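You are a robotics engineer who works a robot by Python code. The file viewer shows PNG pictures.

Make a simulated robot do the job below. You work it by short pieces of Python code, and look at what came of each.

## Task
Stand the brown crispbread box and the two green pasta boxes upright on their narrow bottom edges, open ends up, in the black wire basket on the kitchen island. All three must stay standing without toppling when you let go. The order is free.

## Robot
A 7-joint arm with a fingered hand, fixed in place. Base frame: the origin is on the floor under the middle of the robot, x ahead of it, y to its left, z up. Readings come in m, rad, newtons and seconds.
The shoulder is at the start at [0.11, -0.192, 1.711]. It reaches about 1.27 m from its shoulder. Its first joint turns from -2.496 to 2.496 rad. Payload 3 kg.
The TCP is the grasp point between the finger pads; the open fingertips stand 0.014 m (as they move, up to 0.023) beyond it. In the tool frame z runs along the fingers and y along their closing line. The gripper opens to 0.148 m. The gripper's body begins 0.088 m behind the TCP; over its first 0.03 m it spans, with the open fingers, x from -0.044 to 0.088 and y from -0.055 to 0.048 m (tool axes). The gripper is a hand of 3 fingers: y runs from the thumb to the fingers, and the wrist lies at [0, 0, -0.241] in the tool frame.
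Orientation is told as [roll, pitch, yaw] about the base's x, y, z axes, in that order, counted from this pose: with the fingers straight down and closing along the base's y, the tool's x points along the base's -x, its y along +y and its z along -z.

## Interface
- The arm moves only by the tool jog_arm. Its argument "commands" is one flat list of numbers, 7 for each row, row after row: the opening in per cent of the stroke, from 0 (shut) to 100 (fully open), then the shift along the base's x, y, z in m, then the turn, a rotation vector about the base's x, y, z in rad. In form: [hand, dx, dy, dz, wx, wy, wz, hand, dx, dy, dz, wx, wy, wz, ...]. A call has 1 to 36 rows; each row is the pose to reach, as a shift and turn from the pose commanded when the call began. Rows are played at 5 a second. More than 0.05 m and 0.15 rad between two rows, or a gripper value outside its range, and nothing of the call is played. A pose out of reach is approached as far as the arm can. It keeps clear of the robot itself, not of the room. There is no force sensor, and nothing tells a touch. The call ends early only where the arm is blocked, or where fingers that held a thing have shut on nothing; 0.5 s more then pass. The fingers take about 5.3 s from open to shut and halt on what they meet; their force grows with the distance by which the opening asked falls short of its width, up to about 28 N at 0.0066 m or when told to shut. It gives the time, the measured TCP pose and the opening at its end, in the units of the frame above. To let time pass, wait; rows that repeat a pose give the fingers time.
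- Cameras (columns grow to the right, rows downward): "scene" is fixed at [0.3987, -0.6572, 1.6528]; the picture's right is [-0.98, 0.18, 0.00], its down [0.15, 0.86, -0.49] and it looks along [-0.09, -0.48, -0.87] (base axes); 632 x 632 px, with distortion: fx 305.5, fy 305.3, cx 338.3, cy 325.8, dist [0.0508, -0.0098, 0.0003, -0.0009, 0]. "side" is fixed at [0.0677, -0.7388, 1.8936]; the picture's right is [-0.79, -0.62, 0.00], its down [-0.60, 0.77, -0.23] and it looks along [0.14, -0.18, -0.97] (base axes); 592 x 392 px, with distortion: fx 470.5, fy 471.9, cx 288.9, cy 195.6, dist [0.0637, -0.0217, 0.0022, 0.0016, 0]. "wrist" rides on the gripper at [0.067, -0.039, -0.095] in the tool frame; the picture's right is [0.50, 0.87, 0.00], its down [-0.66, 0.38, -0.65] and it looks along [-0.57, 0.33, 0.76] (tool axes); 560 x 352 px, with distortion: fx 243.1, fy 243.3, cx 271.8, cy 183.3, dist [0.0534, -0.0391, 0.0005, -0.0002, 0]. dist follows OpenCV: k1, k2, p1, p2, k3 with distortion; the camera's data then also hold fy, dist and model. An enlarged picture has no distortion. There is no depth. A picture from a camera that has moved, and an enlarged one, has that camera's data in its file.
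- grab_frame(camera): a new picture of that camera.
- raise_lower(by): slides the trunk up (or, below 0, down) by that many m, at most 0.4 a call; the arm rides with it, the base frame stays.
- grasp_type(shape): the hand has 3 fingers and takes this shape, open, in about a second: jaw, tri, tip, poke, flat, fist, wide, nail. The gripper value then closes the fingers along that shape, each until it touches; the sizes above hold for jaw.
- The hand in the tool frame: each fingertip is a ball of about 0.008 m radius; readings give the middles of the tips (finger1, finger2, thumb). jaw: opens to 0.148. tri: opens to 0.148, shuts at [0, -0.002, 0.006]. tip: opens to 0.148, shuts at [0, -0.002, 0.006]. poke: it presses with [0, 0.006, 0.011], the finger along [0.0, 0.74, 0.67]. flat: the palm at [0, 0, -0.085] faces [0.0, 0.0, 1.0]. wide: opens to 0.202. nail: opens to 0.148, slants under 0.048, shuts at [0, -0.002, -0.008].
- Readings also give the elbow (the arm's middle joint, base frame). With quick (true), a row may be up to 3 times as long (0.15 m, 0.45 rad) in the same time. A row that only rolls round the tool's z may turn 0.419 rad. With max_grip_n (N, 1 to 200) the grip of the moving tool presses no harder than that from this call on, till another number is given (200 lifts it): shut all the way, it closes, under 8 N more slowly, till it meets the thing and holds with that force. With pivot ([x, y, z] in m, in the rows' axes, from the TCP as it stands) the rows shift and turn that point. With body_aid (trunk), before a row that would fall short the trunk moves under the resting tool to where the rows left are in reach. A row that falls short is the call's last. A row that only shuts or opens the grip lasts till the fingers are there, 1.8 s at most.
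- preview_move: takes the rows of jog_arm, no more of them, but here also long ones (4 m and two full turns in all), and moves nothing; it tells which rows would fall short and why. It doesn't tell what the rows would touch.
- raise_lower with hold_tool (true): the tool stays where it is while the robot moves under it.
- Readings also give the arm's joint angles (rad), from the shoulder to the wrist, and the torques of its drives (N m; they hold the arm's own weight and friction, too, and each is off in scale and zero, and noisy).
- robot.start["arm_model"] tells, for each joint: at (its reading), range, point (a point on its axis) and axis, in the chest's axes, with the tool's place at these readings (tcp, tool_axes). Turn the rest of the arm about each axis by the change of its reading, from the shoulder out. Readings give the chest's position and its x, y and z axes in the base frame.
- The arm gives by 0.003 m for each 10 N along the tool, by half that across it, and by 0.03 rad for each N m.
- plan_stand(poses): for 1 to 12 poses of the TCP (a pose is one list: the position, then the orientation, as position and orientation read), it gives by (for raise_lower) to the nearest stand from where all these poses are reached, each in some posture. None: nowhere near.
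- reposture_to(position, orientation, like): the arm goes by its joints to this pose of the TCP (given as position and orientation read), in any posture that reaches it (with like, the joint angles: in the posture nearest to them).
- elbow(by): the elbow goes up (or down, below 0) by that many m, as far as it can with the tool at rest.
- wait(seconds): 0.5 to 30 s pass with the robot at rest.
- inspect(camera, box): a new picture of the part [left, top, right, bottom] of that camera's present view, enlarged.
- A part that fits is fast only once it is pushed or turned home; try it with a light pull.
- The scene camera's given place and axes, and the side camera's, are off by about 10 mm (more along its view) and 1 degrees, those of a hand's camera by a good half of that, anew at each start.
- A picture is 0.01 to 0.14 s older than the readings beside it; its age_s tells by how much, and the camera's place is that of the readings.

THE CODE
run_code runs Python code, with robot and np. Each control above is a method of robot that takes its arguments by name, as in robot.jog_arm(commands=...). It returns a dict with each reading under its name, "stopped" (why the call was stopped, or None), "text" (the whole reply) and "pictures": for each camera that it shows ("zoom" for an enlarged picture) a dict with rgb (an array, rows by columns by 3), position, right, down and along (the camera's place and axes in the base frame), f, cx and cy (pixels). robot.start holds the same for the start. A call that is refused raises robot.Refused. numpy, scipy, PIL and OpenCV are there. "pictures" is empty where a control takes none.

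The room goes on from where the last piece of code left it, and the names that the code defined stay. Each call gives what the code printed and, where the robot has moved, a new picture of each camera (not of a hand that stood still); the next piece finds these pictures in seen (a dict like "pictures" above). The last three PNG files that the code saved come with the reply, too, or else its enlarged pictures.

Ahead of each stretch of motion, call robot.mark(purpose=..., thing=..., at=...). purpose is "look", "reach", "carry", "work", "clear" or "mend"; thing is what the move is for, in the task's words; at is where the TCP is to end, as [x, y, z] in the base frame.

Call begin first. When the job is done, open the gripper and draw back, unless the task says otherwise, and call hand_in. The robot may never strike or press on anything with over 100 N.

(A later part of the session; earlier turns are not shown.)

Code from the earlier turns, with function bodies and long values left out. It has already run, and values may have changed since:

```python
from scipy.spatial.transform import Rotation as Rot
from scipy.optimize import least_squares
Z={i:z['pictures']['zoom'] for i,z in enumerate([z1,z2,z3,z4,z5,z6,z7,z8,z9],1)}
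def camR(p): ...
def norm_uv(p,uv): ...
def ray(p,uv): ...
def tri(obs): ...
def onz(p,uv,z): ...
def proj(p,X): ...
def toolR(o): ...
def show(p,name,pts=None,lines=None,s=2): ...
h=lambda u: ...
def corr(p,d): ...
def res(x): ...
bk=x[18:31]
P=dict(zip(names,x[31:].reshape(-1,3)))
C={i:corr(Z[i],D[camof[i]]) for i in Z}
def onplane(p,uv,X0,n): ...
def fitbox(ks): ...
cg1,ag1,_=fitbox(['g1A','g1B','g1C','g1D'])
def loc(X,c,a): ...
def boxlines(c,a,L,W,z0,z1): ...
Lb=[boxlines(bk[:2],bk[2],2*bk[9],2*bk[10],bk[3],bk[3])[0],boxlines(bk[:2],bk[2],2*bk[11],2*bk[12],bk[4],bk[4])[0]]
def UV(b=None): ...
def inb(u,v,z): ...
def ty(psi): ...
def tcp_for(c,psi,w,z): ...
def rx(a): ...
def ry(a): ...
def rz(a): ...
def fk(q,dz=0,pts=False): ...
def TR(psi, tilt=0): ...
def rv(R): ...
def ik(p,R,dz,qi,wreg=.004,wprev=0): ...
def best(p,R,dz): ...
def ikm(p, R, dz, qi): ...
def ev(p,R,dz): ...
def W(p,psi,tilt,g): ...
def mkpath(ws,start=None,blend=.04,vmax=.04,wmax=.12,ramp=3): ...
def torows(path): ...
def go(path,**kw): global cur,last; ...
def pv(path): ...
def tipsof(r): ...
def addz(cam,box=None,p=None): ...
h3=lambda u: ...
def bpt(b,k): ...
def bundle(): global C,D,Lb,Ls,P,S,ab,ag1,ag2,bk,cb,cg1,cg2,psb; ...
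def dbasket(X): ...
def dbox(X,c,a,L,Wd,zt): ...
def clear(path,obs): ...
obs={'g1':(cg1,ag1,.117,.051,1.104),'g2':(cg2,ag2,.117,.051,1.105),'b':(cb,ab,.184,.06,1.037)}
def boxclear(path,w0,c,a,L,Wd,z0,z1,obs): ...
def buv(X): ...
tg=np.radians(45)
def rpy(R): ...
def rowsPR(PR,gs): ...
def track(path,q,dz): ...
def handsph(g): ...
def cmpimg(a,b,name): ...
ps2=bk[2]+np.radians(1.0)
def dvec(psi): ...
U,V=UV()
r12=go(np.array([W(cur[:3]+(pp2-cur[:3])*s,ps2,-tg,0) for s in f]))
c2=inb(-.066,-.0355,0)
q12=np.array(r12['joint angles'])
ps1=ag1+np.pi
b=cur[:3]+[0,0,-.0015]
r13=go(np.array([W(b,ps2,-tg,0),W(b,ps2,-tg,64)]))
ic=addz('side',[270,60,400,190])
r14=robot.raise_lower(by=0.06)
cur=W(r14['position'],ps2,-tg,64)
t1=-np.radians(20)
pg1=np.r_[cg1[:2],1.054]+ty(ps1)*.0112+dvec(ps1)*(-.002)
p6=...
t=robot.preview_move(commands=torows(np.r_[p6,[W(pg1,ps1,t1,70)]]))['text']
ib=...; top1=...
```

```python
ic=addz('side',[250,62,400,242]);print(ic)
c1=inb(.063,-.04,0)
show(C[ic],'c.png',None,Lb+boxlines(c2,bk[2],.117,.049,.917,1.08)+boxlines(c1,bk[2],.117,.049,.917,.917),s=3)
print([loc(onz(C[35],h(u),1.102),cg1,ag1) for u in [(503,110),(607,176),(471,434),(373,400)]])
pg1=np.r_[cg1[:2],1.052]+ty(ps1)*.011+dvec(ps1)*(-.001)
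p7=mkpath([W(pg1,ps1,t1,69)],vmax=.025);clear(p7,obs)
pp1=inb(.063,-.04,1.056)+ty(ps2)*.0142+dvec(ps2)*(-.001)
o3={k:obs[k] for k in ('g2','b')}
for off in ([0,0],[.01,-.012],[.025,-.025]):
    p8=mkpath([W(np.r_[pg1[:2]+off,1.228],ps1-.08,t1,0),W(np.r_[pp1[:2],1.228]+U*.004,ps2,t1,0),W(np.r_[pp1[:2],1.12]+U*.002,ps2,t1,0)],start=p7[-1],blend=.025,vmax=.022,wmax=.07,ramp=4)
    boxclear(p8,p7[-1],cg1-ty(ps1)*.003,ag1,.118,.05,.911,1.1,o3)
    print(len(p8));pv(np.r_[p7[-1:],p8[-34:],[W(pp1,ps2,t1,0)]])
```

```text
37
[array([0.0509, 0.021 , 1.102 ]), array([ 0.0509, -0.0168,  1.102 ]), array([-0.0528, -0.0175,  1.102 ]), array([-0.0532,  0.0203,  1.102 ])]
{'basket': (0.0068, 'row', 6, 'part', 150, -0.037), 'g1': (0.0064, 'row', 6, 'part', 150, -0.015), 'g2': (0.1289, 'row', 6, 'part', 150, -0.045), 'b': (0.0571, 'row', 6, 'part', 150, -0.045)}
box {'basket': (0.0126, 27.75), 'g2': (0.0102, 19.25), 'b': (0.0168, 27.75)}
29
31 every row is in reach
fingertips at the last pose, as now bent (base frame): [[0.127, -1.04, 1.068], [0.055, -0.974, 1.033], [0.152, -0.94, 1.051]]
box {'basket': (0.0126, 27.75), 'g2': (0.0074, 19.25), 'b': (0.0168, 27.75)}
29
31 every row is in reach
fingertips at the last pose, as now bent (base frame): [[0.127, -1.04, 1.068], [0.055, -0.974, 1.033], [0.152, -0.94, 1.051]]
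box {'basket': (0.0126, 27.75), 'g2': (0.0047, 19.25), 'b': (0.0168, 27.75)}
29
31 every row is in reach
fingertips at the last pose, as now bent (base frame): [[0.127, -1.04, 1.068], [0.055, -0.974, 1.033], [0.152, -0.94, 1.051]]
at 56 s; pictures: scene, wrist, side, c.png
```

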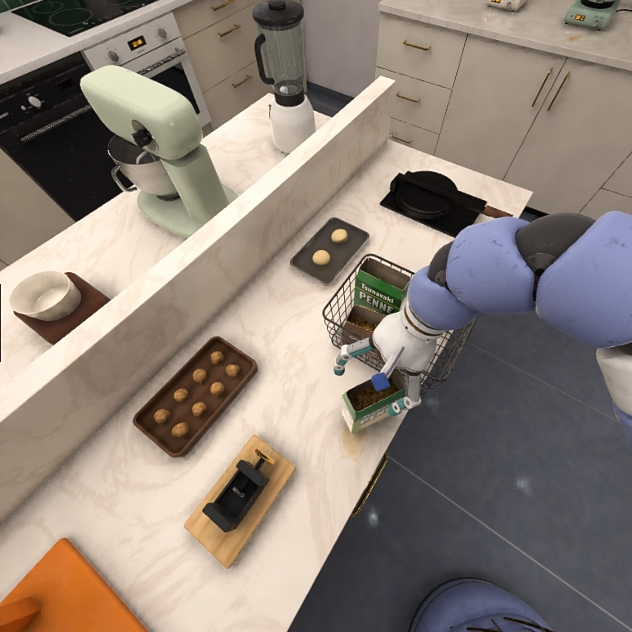

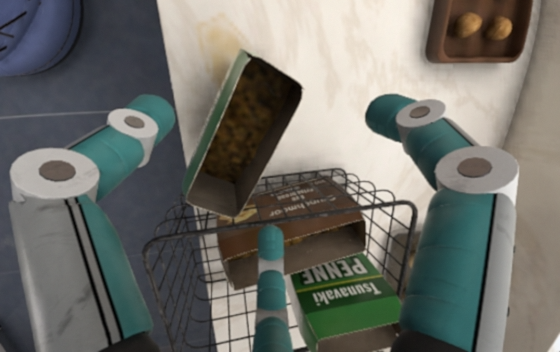

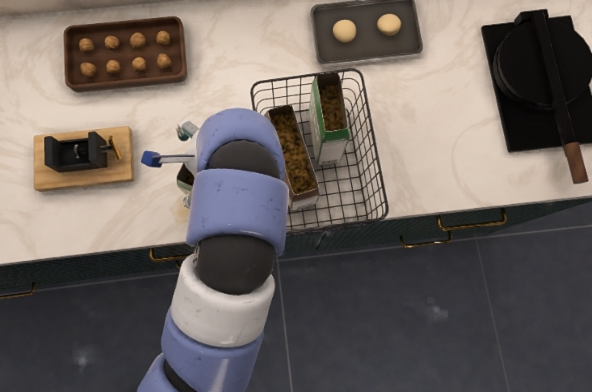

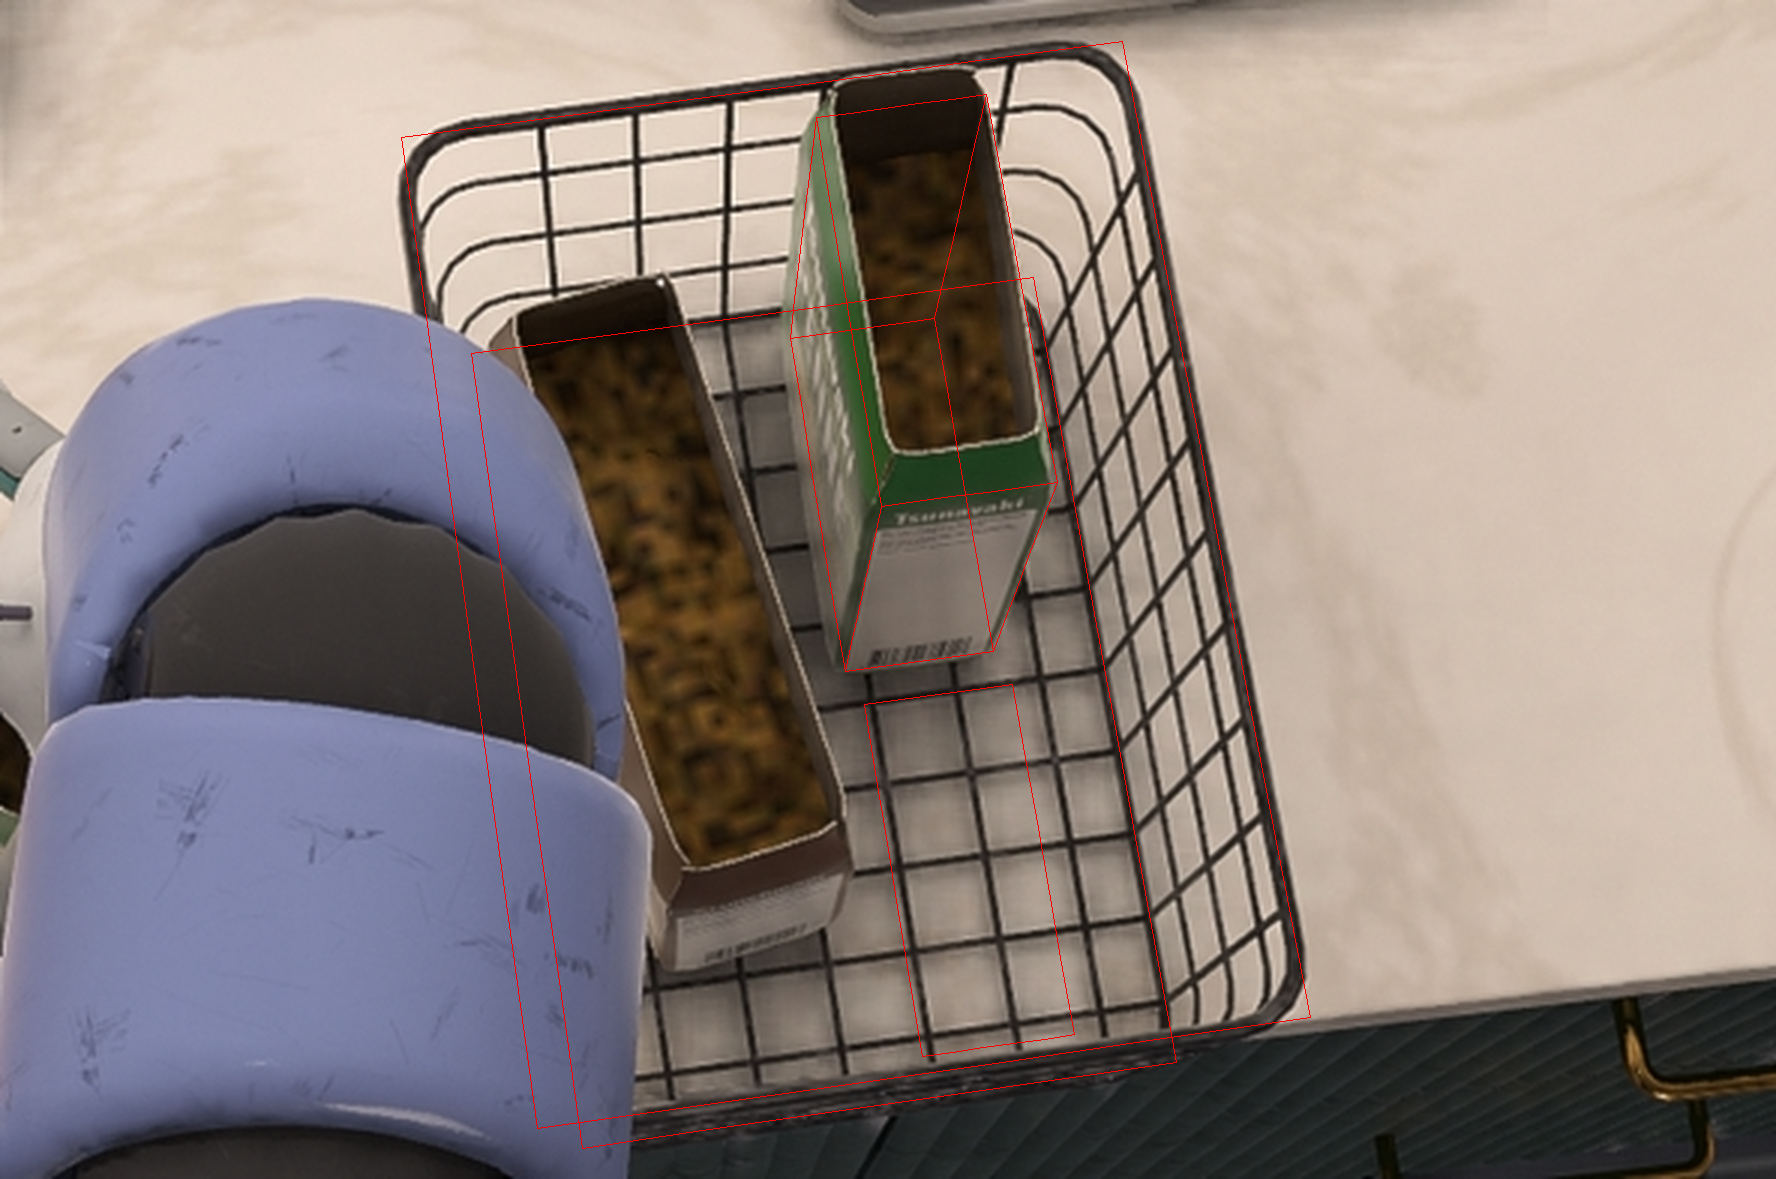

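```python
cg1c=cg1+ty(ag1)*.0017-dvec(ag1)*.0007
pg1=np.r_[cg1c[:2],1.052]+ty(ps1)*.011+dvec(ps1)*(-.001)
p7=mkpath([W(pg1,ps1,t1,69)],vmax=.025)
robot.mark(purpose='reach',thing='near green pasta box',at=[float(v) for v in pg1])
r16=go(np.r_[p7,[W(pg1,ps1,t1,0),W(pg1,ps1,t1,0)]])
ia=addz('wrist',p=robot.grab_frame(camera='wrist')['pictures']['wrist']);show(C[ia],'a.png',None,top1+Lb);print(ia);wh0=Z[ia]['rgb']
ib=addz('scene',[325,340,435,450]);show(C[ib],'b.png',tipsof(r16),top1);print(ib)
```

```text
clock: 59.3
position: [0.3007, -0.8175, 1.0514]
orientation: [0.004, 0.349, -2.879]
gripper_width: 0.0606
shape: jaw
fingertips: [[0.0156, 0.0177, 0.0009], [-0.0151, 0.0184, 0.0002], [-0.0006, -0.0462, 0.0055]]
joint angles: [0.89, 0.183, 0.475, 0.279, 1.155, -0.597, 0.122]
joint torques: [0.53, 9.36, 7.12, 1.84, 1.07, -2.24, 0.31]
elbow: [0.1023, -0.601, 1.3286]
joints allow a turn about the tool's z of: [2.967, -3.142]
trunk travel left (down, up): [-0.885, 0.005]
chest position: [0.0005, -0.0044, 1.6815]
chest axes: [[1.0, 0.0, -0.0003], [0.0, 1.0, 0.003], [0.0003, -0.003, 1.0]]
stopped None err [ 0.0018  0.0012 -0.0006] [-0.0036 -0.0009 -0.0051]
38
39
at 59 s; pictures: scene, wrist, side, a.png, b.png
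```

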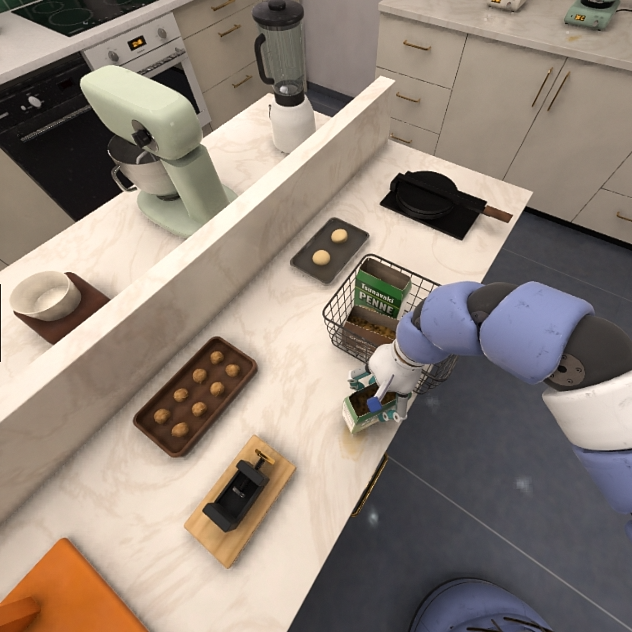

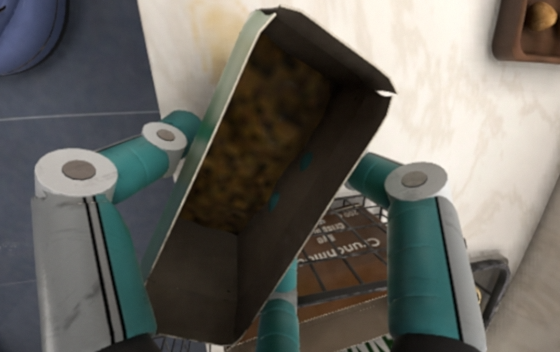

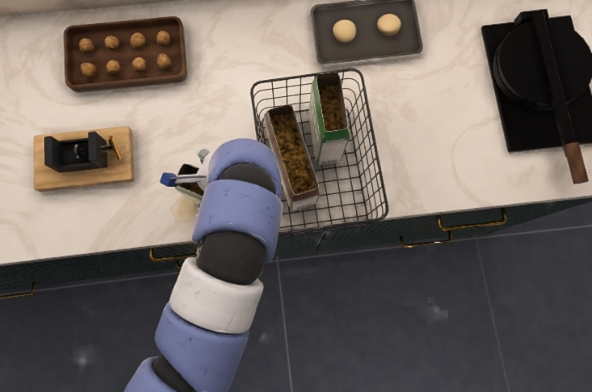

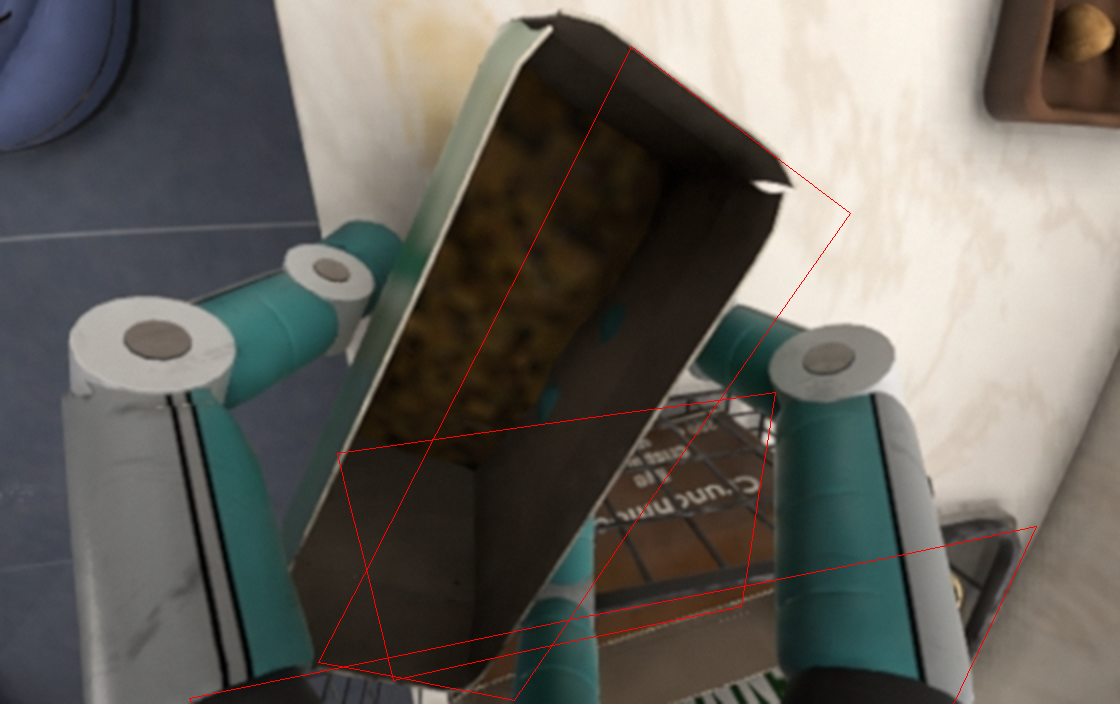

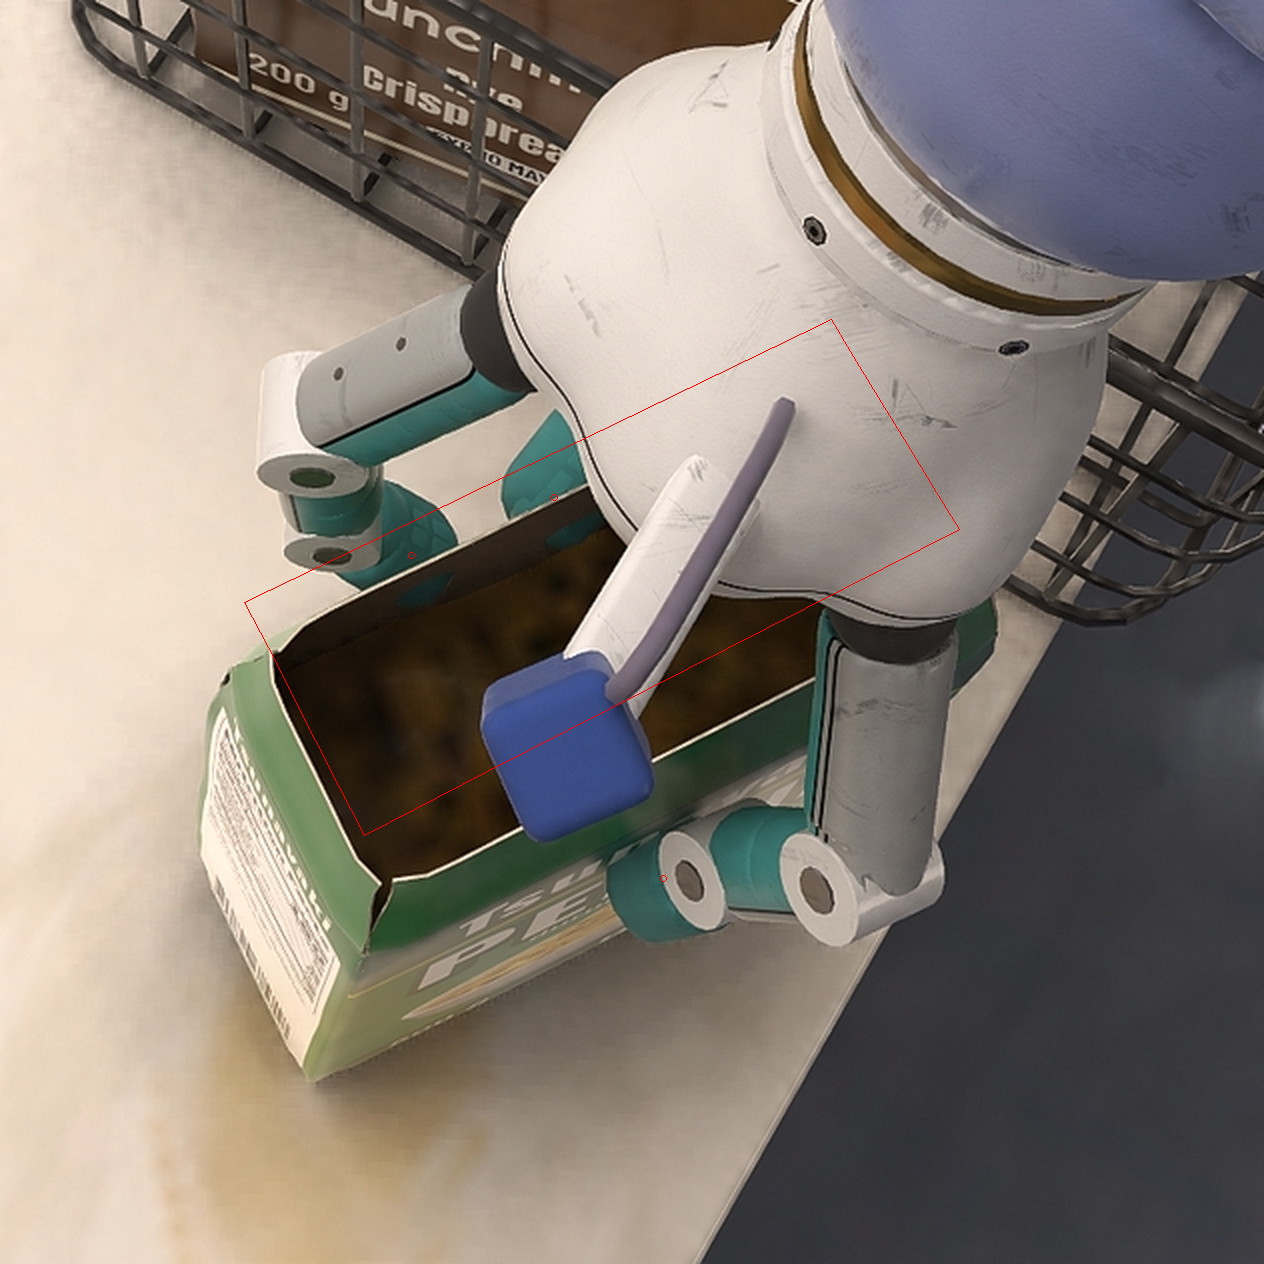

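```python
robot.mark(purpose='carry',thing='near green pasta box',at=[float(v) for v in pp1])
b=cur[:3].copy()
r17=go(np.array([W(b+[0,0,z],ps1,t1,0) for z in (.003,.008,.013,.016)]))
ia=addz('wrist',p=robot.grab_frame(camera='wrist')['pictures']['wrist']);wh1=Z[ia]['rgb'];cmpimg(wh0,wh1,'a.png');print(ia)
ib=addz('scene',[325,340,435,450]);show(C[ib],'b.png',tipsof(r17),top1);print(ib)
```

```text
clock: 60.8
position: [0.3002, -0.8189, 1.0663]
orientation: [0.002, 0.349, -2.879]
gripper_width: 0.0571
shape: jaw
fingertips: [[0.0091, 0.0185, 0.0001], [-0.0124, 0.018, -0.0004], [-0.0006, -0.0462, 0.0055]]
joint angles: [0.902, 0.185, 0.482, 0.288, 1.176, -0.607, 0.147]
joint torques: [0.44, 24.5, 10.11, 9.55, 1.58, 1.26, 0.23]
elbow: [0.0986, -0.5985, 1.3345]
joints allow a turn about the tool's z of: [2.967, -3.142]
trunk travel left (down, up): [-0.885, 0.005]
chest position: [0.0007, -0.0049, 1.6814]
chest axes: [[1.0, 0.0, -0.0004], [0.0, 1.0, 0.0033], [0.0004, -0.0033, 1.0]]
stopped None err [ 0.0013 -0.0002 -0.0017] [-0.0018 -0.0004 -0.0045]
40
41
at 61 s; pictures: scene, wrist, side, a.png, b.png
```

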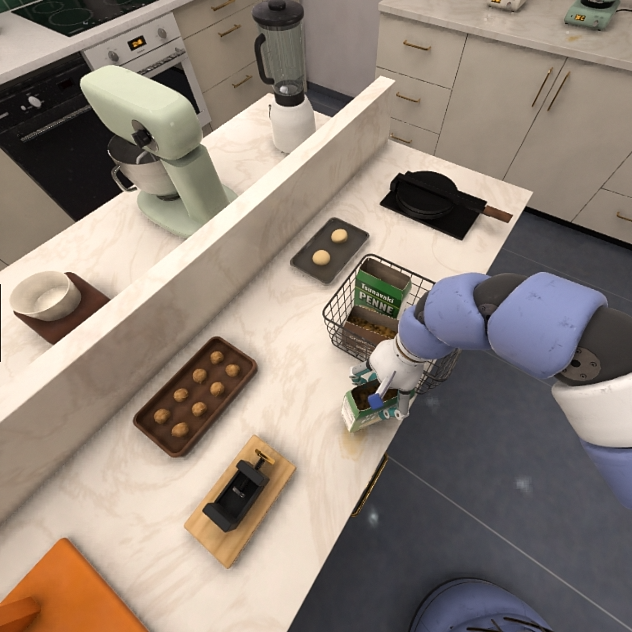

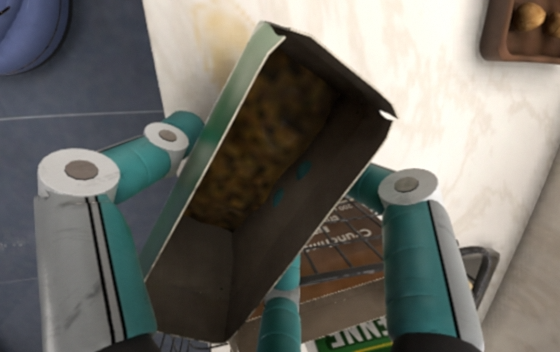

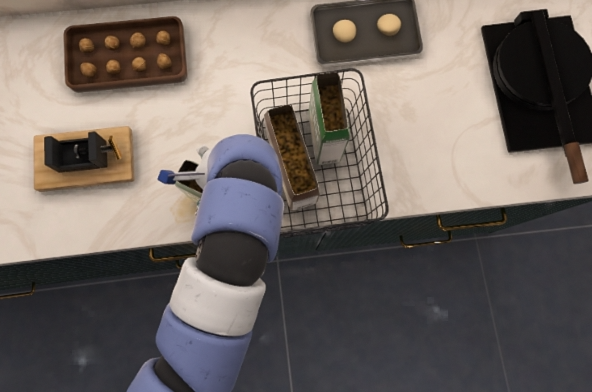

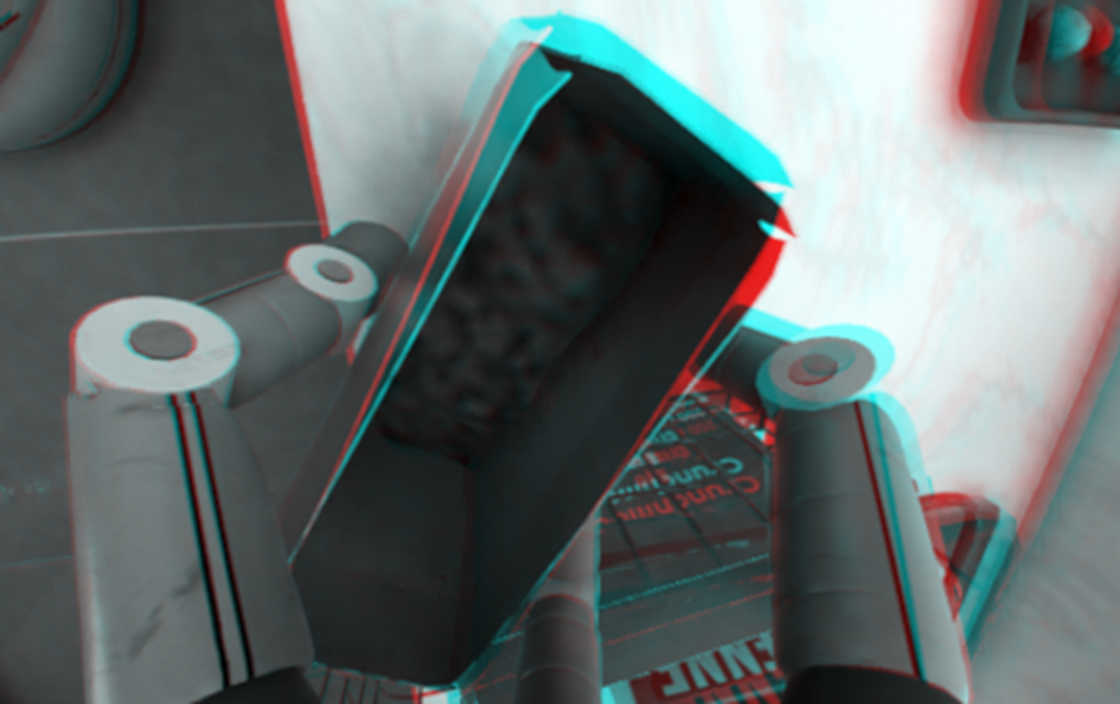

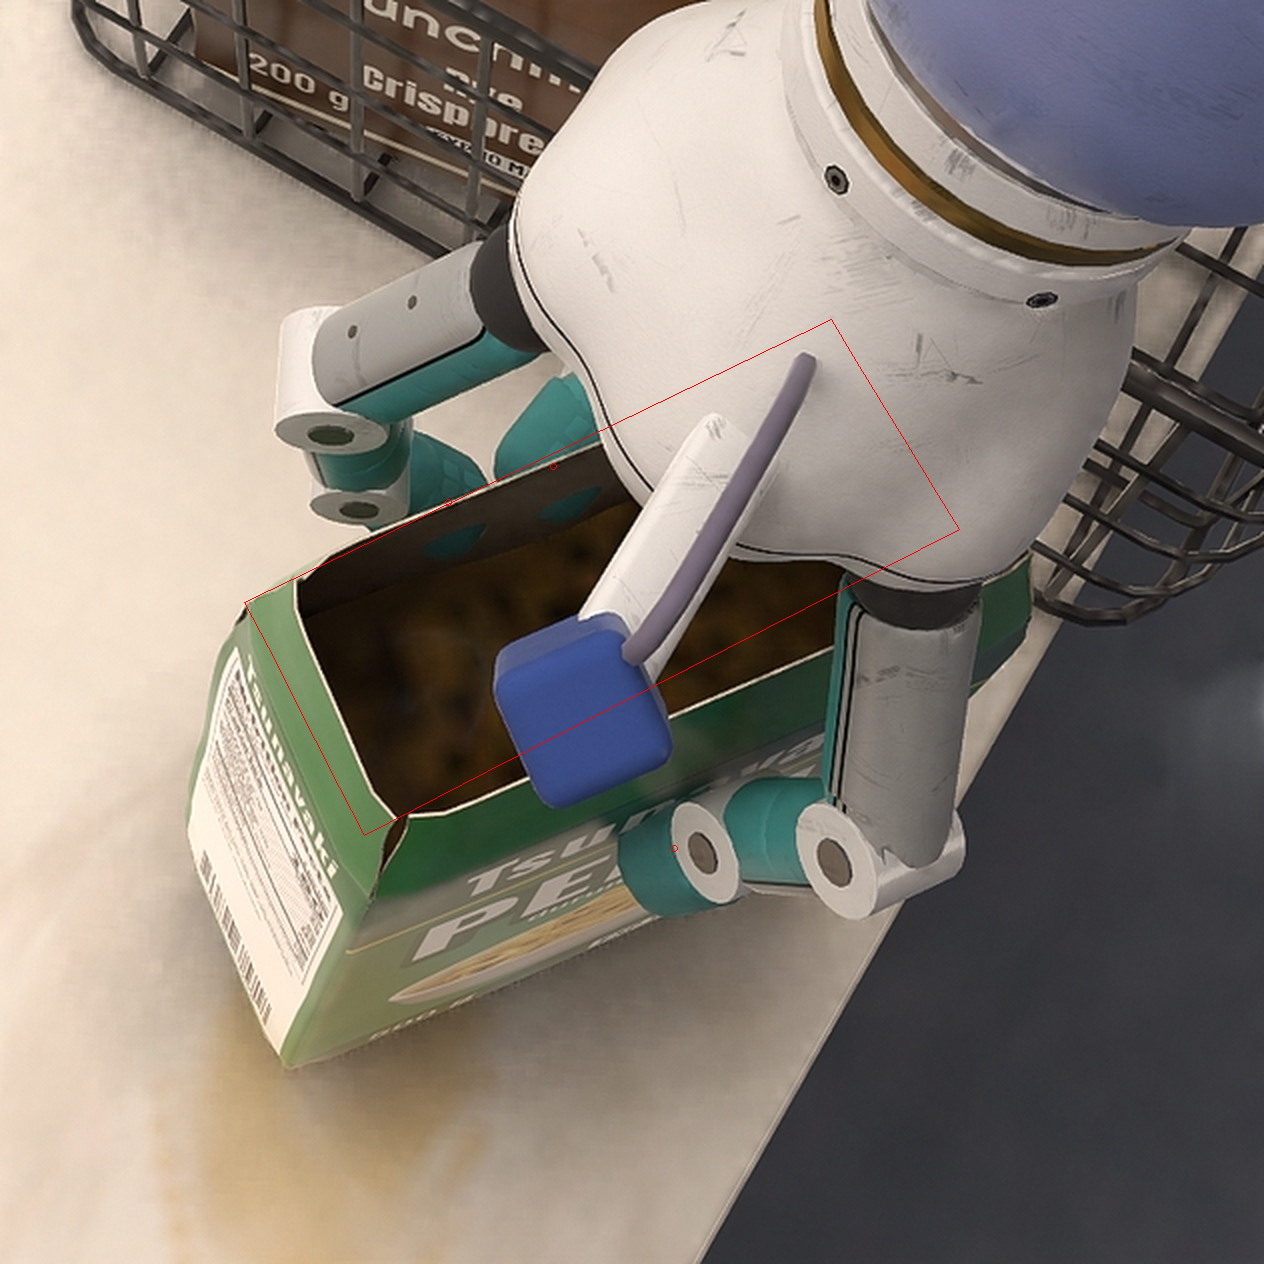

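```python
r18=robot.wait(seconds=1.5);print(r18['text'])
ia=addz('wrist',p=robot.grab_frame(camera='wrist')['pictures']['wrist']);wh2=Z[ia]['rgb'];cmpimg(wh1,wh2,'a.png');print(ia)
ib=addz('scene',[325,340,435,450]);show(C[ib],'b.png');print(ib)
show(C[ia],'c.png')
```

```text
clock: 62.3
position: [0.3003, -0.8189, 1.0666]
orientation: [0.002, 0.349, -2.879]
gripper_width: 0.0575
shape: jaw
fingertips: [[0.0102, 0.0183, -0.0004], [-0.0131, 0.018, 0.0013], [-0.0006, -0.0462, 0.0055]]
joint angles: [0.902, 0.185, 0.482, 0.288, 1.176, -0.607, 0.147]
joint torques: [0.53, 24.4, 9.98, 8.85, 1.65, 1.22, 0.26]
elbow: [0.0992, -0.5991, 1.3362]
trunk travel left (down, up): [-0.885, 0.005]
chest position: [0.0007, -0.0049, 1.6814]
chest axes: [[1.0, 0.0, -0.0004], [0.0, 1.0, 0.0033], [0.0004, -0.0033, 1.0]]
42
43
at 62 s; pictures: scene, wrist, side, a.png, b.png, c.png
```

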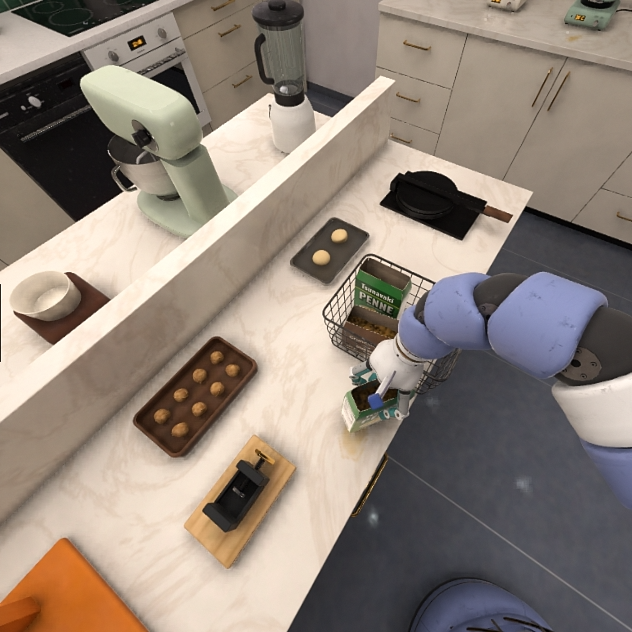

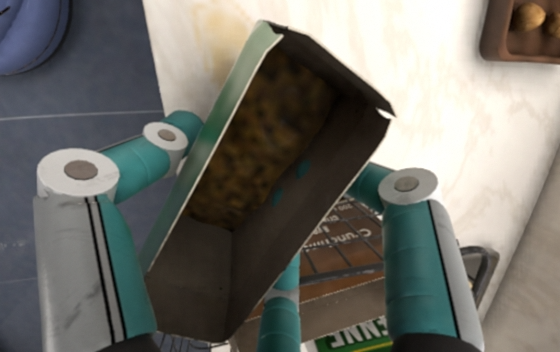

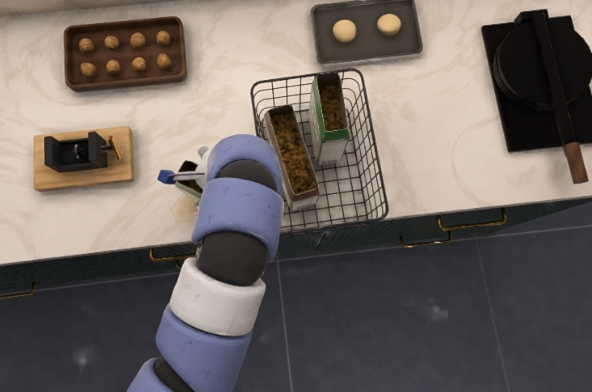

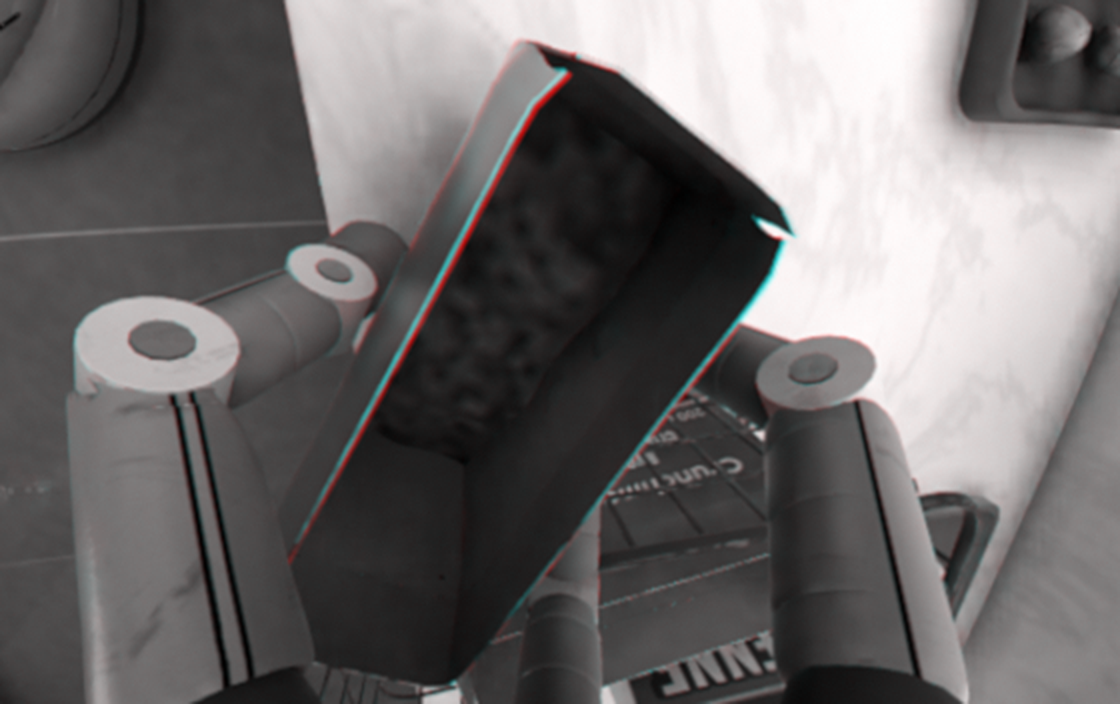

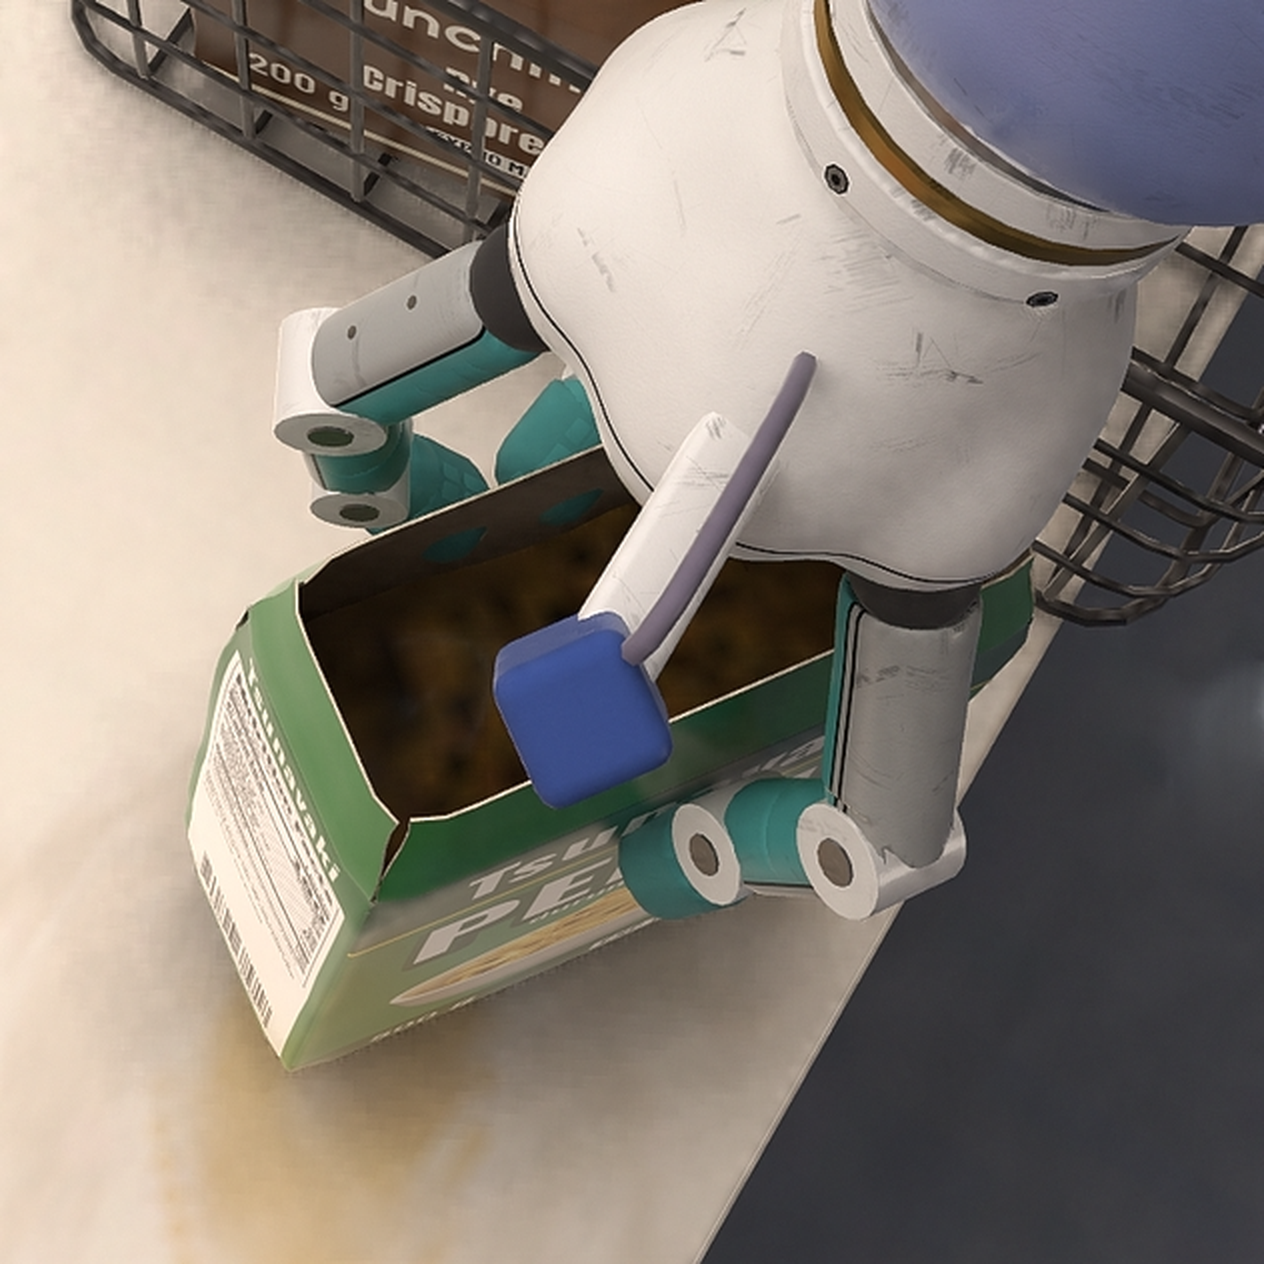

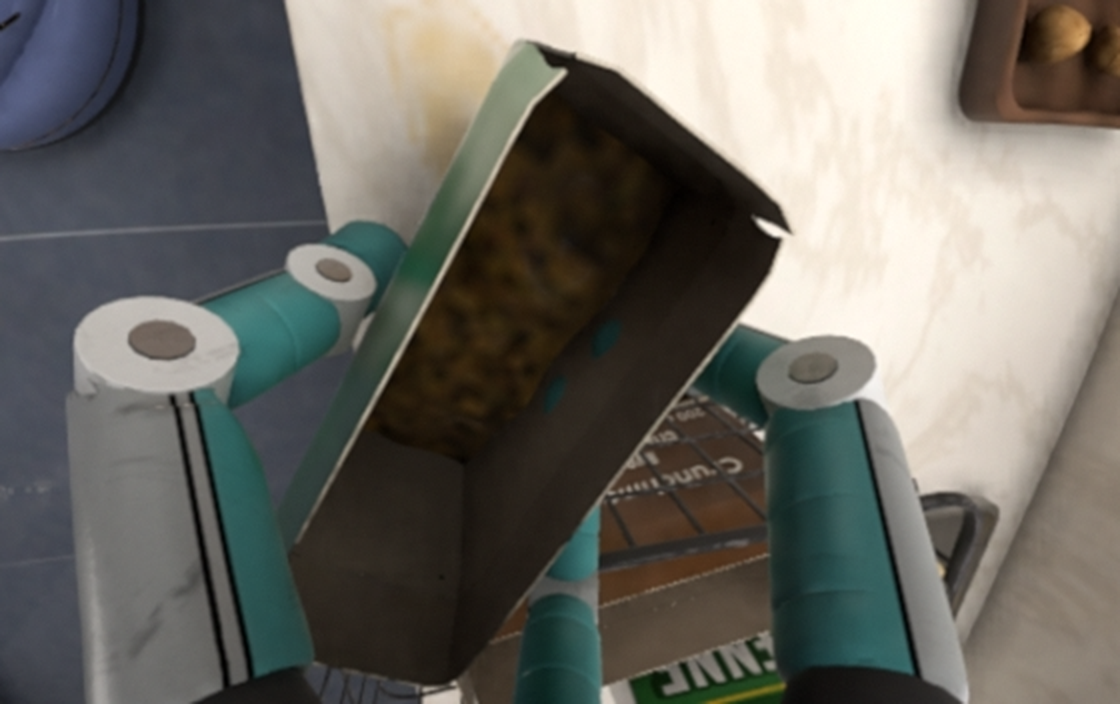

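```python
Bb=onz(C[8],(157,555),.912)
PW={k:onz(C[35],h(u),1.102) for k,u in zip('BADC',[(503,110),(607,176),(471,434),(373,400)])}
PS={k:onz(C[8],u,1.102) for k,u in zip('ABCD',[(113,262),(184,402),(550,219),(471,90)])}
ob=[(43,PS['A'],(302,582)),(43,PS['B'],(403,820)),(43,Bb,(290,1070)),(43,PS['C'],(1028,555)),(42,PW['A'],(787,235)),(42,PW['B'],(571,62)),(42,PW['D'],(458,683))]
c0=np.r_[cg1c[:2],1.05]
def fitpose(ob):
    def f(x):
        R=Rot.from_rotvec(x[3:]).as_matrix();r=[]
        for i,X,u in ob:
            Y=c0+x[:3]+R@(X-c0);o,d=ray(C[i],h(u));e=Y-o;r+=list(e-d*(e@d))
        return np.array(r)
    s=least_squares(f,np.zeros(6));print(np.linalg.norm(s.fun.reshape(-1,3),axis=1));return s.x
x=fitpose(ob);print('shift',rz(ag1).T@x[:3],'rot deg (box axes)',np.degrees(rz(ag1).T@x[3:]))
Rbox=Rot.from_rotvec(x[3:]).as_matrix()@rz(ps1);pbox=c0+x[:3]
Rt=toolR(r18['orientation']);Tt=np.array(r18['position'])
Rtb=Rt.T@Rbox;ptb=Rt.T@(pbox-Tt);print(ptb)
def tool_for(w):  # w: box pose (centre at 0.138 over its bottom, yaw)
    R=rz(w[3])@Rtb.T;return w[:3]-R@ptb,R
wb=W(pbox,ps1+x[5],0,0)
cT=inb(.063,-.04,1.054)
pB=mkpath([W(np.r_[pbox[:2],1.232],ps1-.08,0,0),W(np.r_[cT[:2],1.232]+U*.008,bk[2],0,0),W(np.r_[cT[:2],1.15]+U*.004,bk[2],0,0)],start=wb,blend=.025,vmax=.022,wmax=.07,ramp=4)
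Rc=TR(cur[3],cur[4]);p_0,R_0=tool_for(wb);dR=rv(Rc@R_0.T);dp=cur[:3]-p_0
PR=[]
for n,w in enumerate(pB):
    k=max(0,1-(n+1)/8);p,R=tool_for(w);PR.append((p+dp*k,Rot.from_rotvec(dR*k).as_matrix()@R))
boxclear(pB,W(c0,ps1,0,0),c0,ag1,.118,.05,.912,1.1,o3)
print(len(PR),robot.preview_move(commands=rowsPR(PR+[tool_for(W(cT,bk[2],0,0))],[0]*40))['text'])
def clearPR(PR,g,obs):
    H=handsph(g);out={}
    for k,o in [('basket',None)]+list(obs.items()):
        ds=np.array([(dbasket(p+H[:,:3]@R.T) if o is None else dbox(p+H[:,:3]@R.T,*o))-H[:,3] for p,R in PR]);n,i=np.unravel_index(ds.argmin(),ds.shape);out[k]=(round(float(ds.min()),4),int(n),int(H[i,4]),round(float(H[i,2]),3))
    print(out)
clearPR([tool_for(W(cT+[0,0,z],bk[2],0,0)) for z in np.linspace(0,.1,21)],64,o3)
```

```text
[0.0013 0.0004 0.     0.0008 0.0008 0.0006 0.0011]
shift [-0.0028  0.0049  0.0134] rot deg (box axes) [-1.788  -2.8703 -2.6149]
[-0.0059 -0.0164  0.0012]
box {'basket': (0.0137, 26.75), 'g2': (0.0155, 26.75), 'b': (0.0166, 26.75)}
28 would fall short: row 10 (row 10: joint 3, 6 at its end (1 is at the shoulder); short by 0.012 m and 0.035 rad; another posture of the arm reaches the last pose; with body_aid the robot looks for a place from which the rows are in reach)
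fingertips at the last pose, as now bent (base frame): [[0.107, -1.008, 1.059], [0.092, -0.994, 1.052], [0.144, -0.954, 1.052]]
{'basket': (0.0062, 0, 150, -0.022), 'g2': (0.0189, 0, 30, 0.006), 'b': (0.0072, 0, 270, 0.006)}
at 62 s; pictures: scene, wrist, side
```

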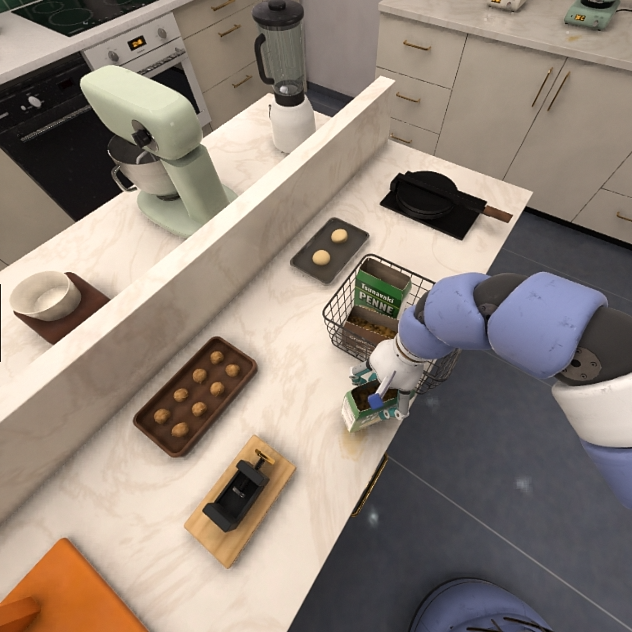

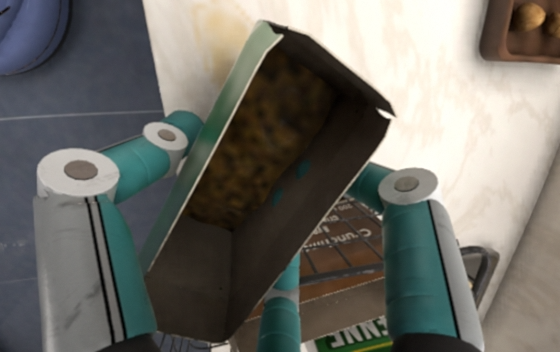

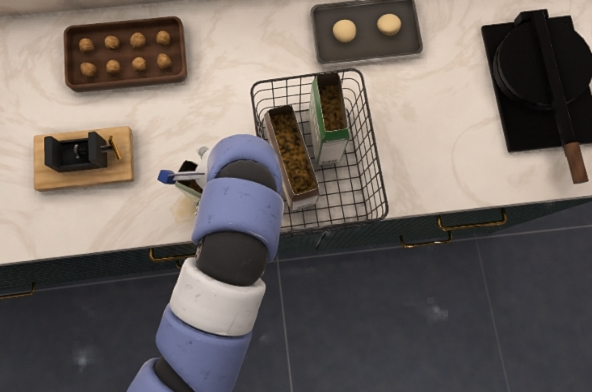

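```python
pB=mkpath([W(np.r_[pbox[:2]+[.008,-.012],1.226],ps1-.12,0,0),W(np.r_[cT[:2],1.226]+U*.008,bk[2],0,0),W(np.r_[cT[:2],1.16]+U*.004,bk[2],0,0)],start=wb,blend=.025,vmax=.022,wmax=.07,ramp=4)
PR=[]
for n,w in enumerate(pB):
    k=float(np.interp(n,[11,20],[1,0]));p,R=tool_for(w);PR.append((p+dp*k,Rot.from_rotvec(dR*k).as_matrix()@R))
boxclear(pB,W(c0,ps1,0,0),c0,ag1,.118,.05,.909,1.1,o3)
t=robot.preview_move(commands=rowsPR(PR+[tool_for(W(cT,bk[2],0,0))],[0]*40))['text'];print(len(PR),t)
if 'every row' in t:
    robot.mark(purpose='carry',thing='near green pasta box',at=[float(v) for v in tool_for(W(cT,bk[2],0,0))[0]])
    r19=robot.jog_arm(commands=rowsPR(PR,[0]*40));print(r19['text']);cP,cR=PR[-1];print(np.array(r19['position'])-cP,rv(toolR(r19['orientation'])@cR.T))
    ia=addz('wrist',p=robot.grab_frame(camera='wrist')['pictures']['wrist']);wh3=Z[ia]['rgb'];cmpimg(wh2,wh3,'a.png');print(ia)
    bl=boxlines(pB[-1],bk[2],.117,.049,1.16-.138,1.16+.028)
    ib=addz('scene',[345,225,505,385]);show(C[ib],'b.png',None,bl);print(ib)
    ic=addz('side',[265,100,405,240]);show(C[ic],'c.png',None,bl);print(ic)
```

```text
box {'basket': (0.0143, 24.75), 'g2': (0.0109, 18.25), 'b': (0.0177, 24.75)}
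26 every row is in reach
fingertips at the last pose, as now bent (base frame): [[0.107, -1.008, 1.059], [0.092, -0.994, 1.052], [0.144, -0.954, 1.052]]
clock: 68.1
position: [0.1082, -0.9867, 1.1637]
orientation: [-0.028, 0.301, 2.416]
gripper_width: 0.0596
shape: jaw
fingertips: [[0.0107, 0.016, 0.0013], [-0.0125, 0.016, 0.0009], [0.0002, -0.0482, 0.0062]]
joint angles: [0.977, 0.333, 0.506, 0.155, 0.77, -0.565, 0.574]
joint torques: [0.3, 26.91, 9.11, 13.34, 1.28, 1.85, 0.28]
elbow: [0.0741, -0.6711, 1.4387]
joints allow a turn about the tool's z of: [2.618, -3.665]
trunk travel left (down, up): [-0.885, 0.005]
chest position: [0.0009, -0.0058, 1.6826]
chest axes: [[1.0, 0.0, -0.0002], [0.0, 1.0, 0.0037], [0.0002, -0.0037, 1.0]]
[-0.0006 -0.0017  0.0013] [-0.0037  0.0011 -0.0011]
44
45
46
at 68 s; pictures: scene, wrist, side, a.png, b.png, c.png
```

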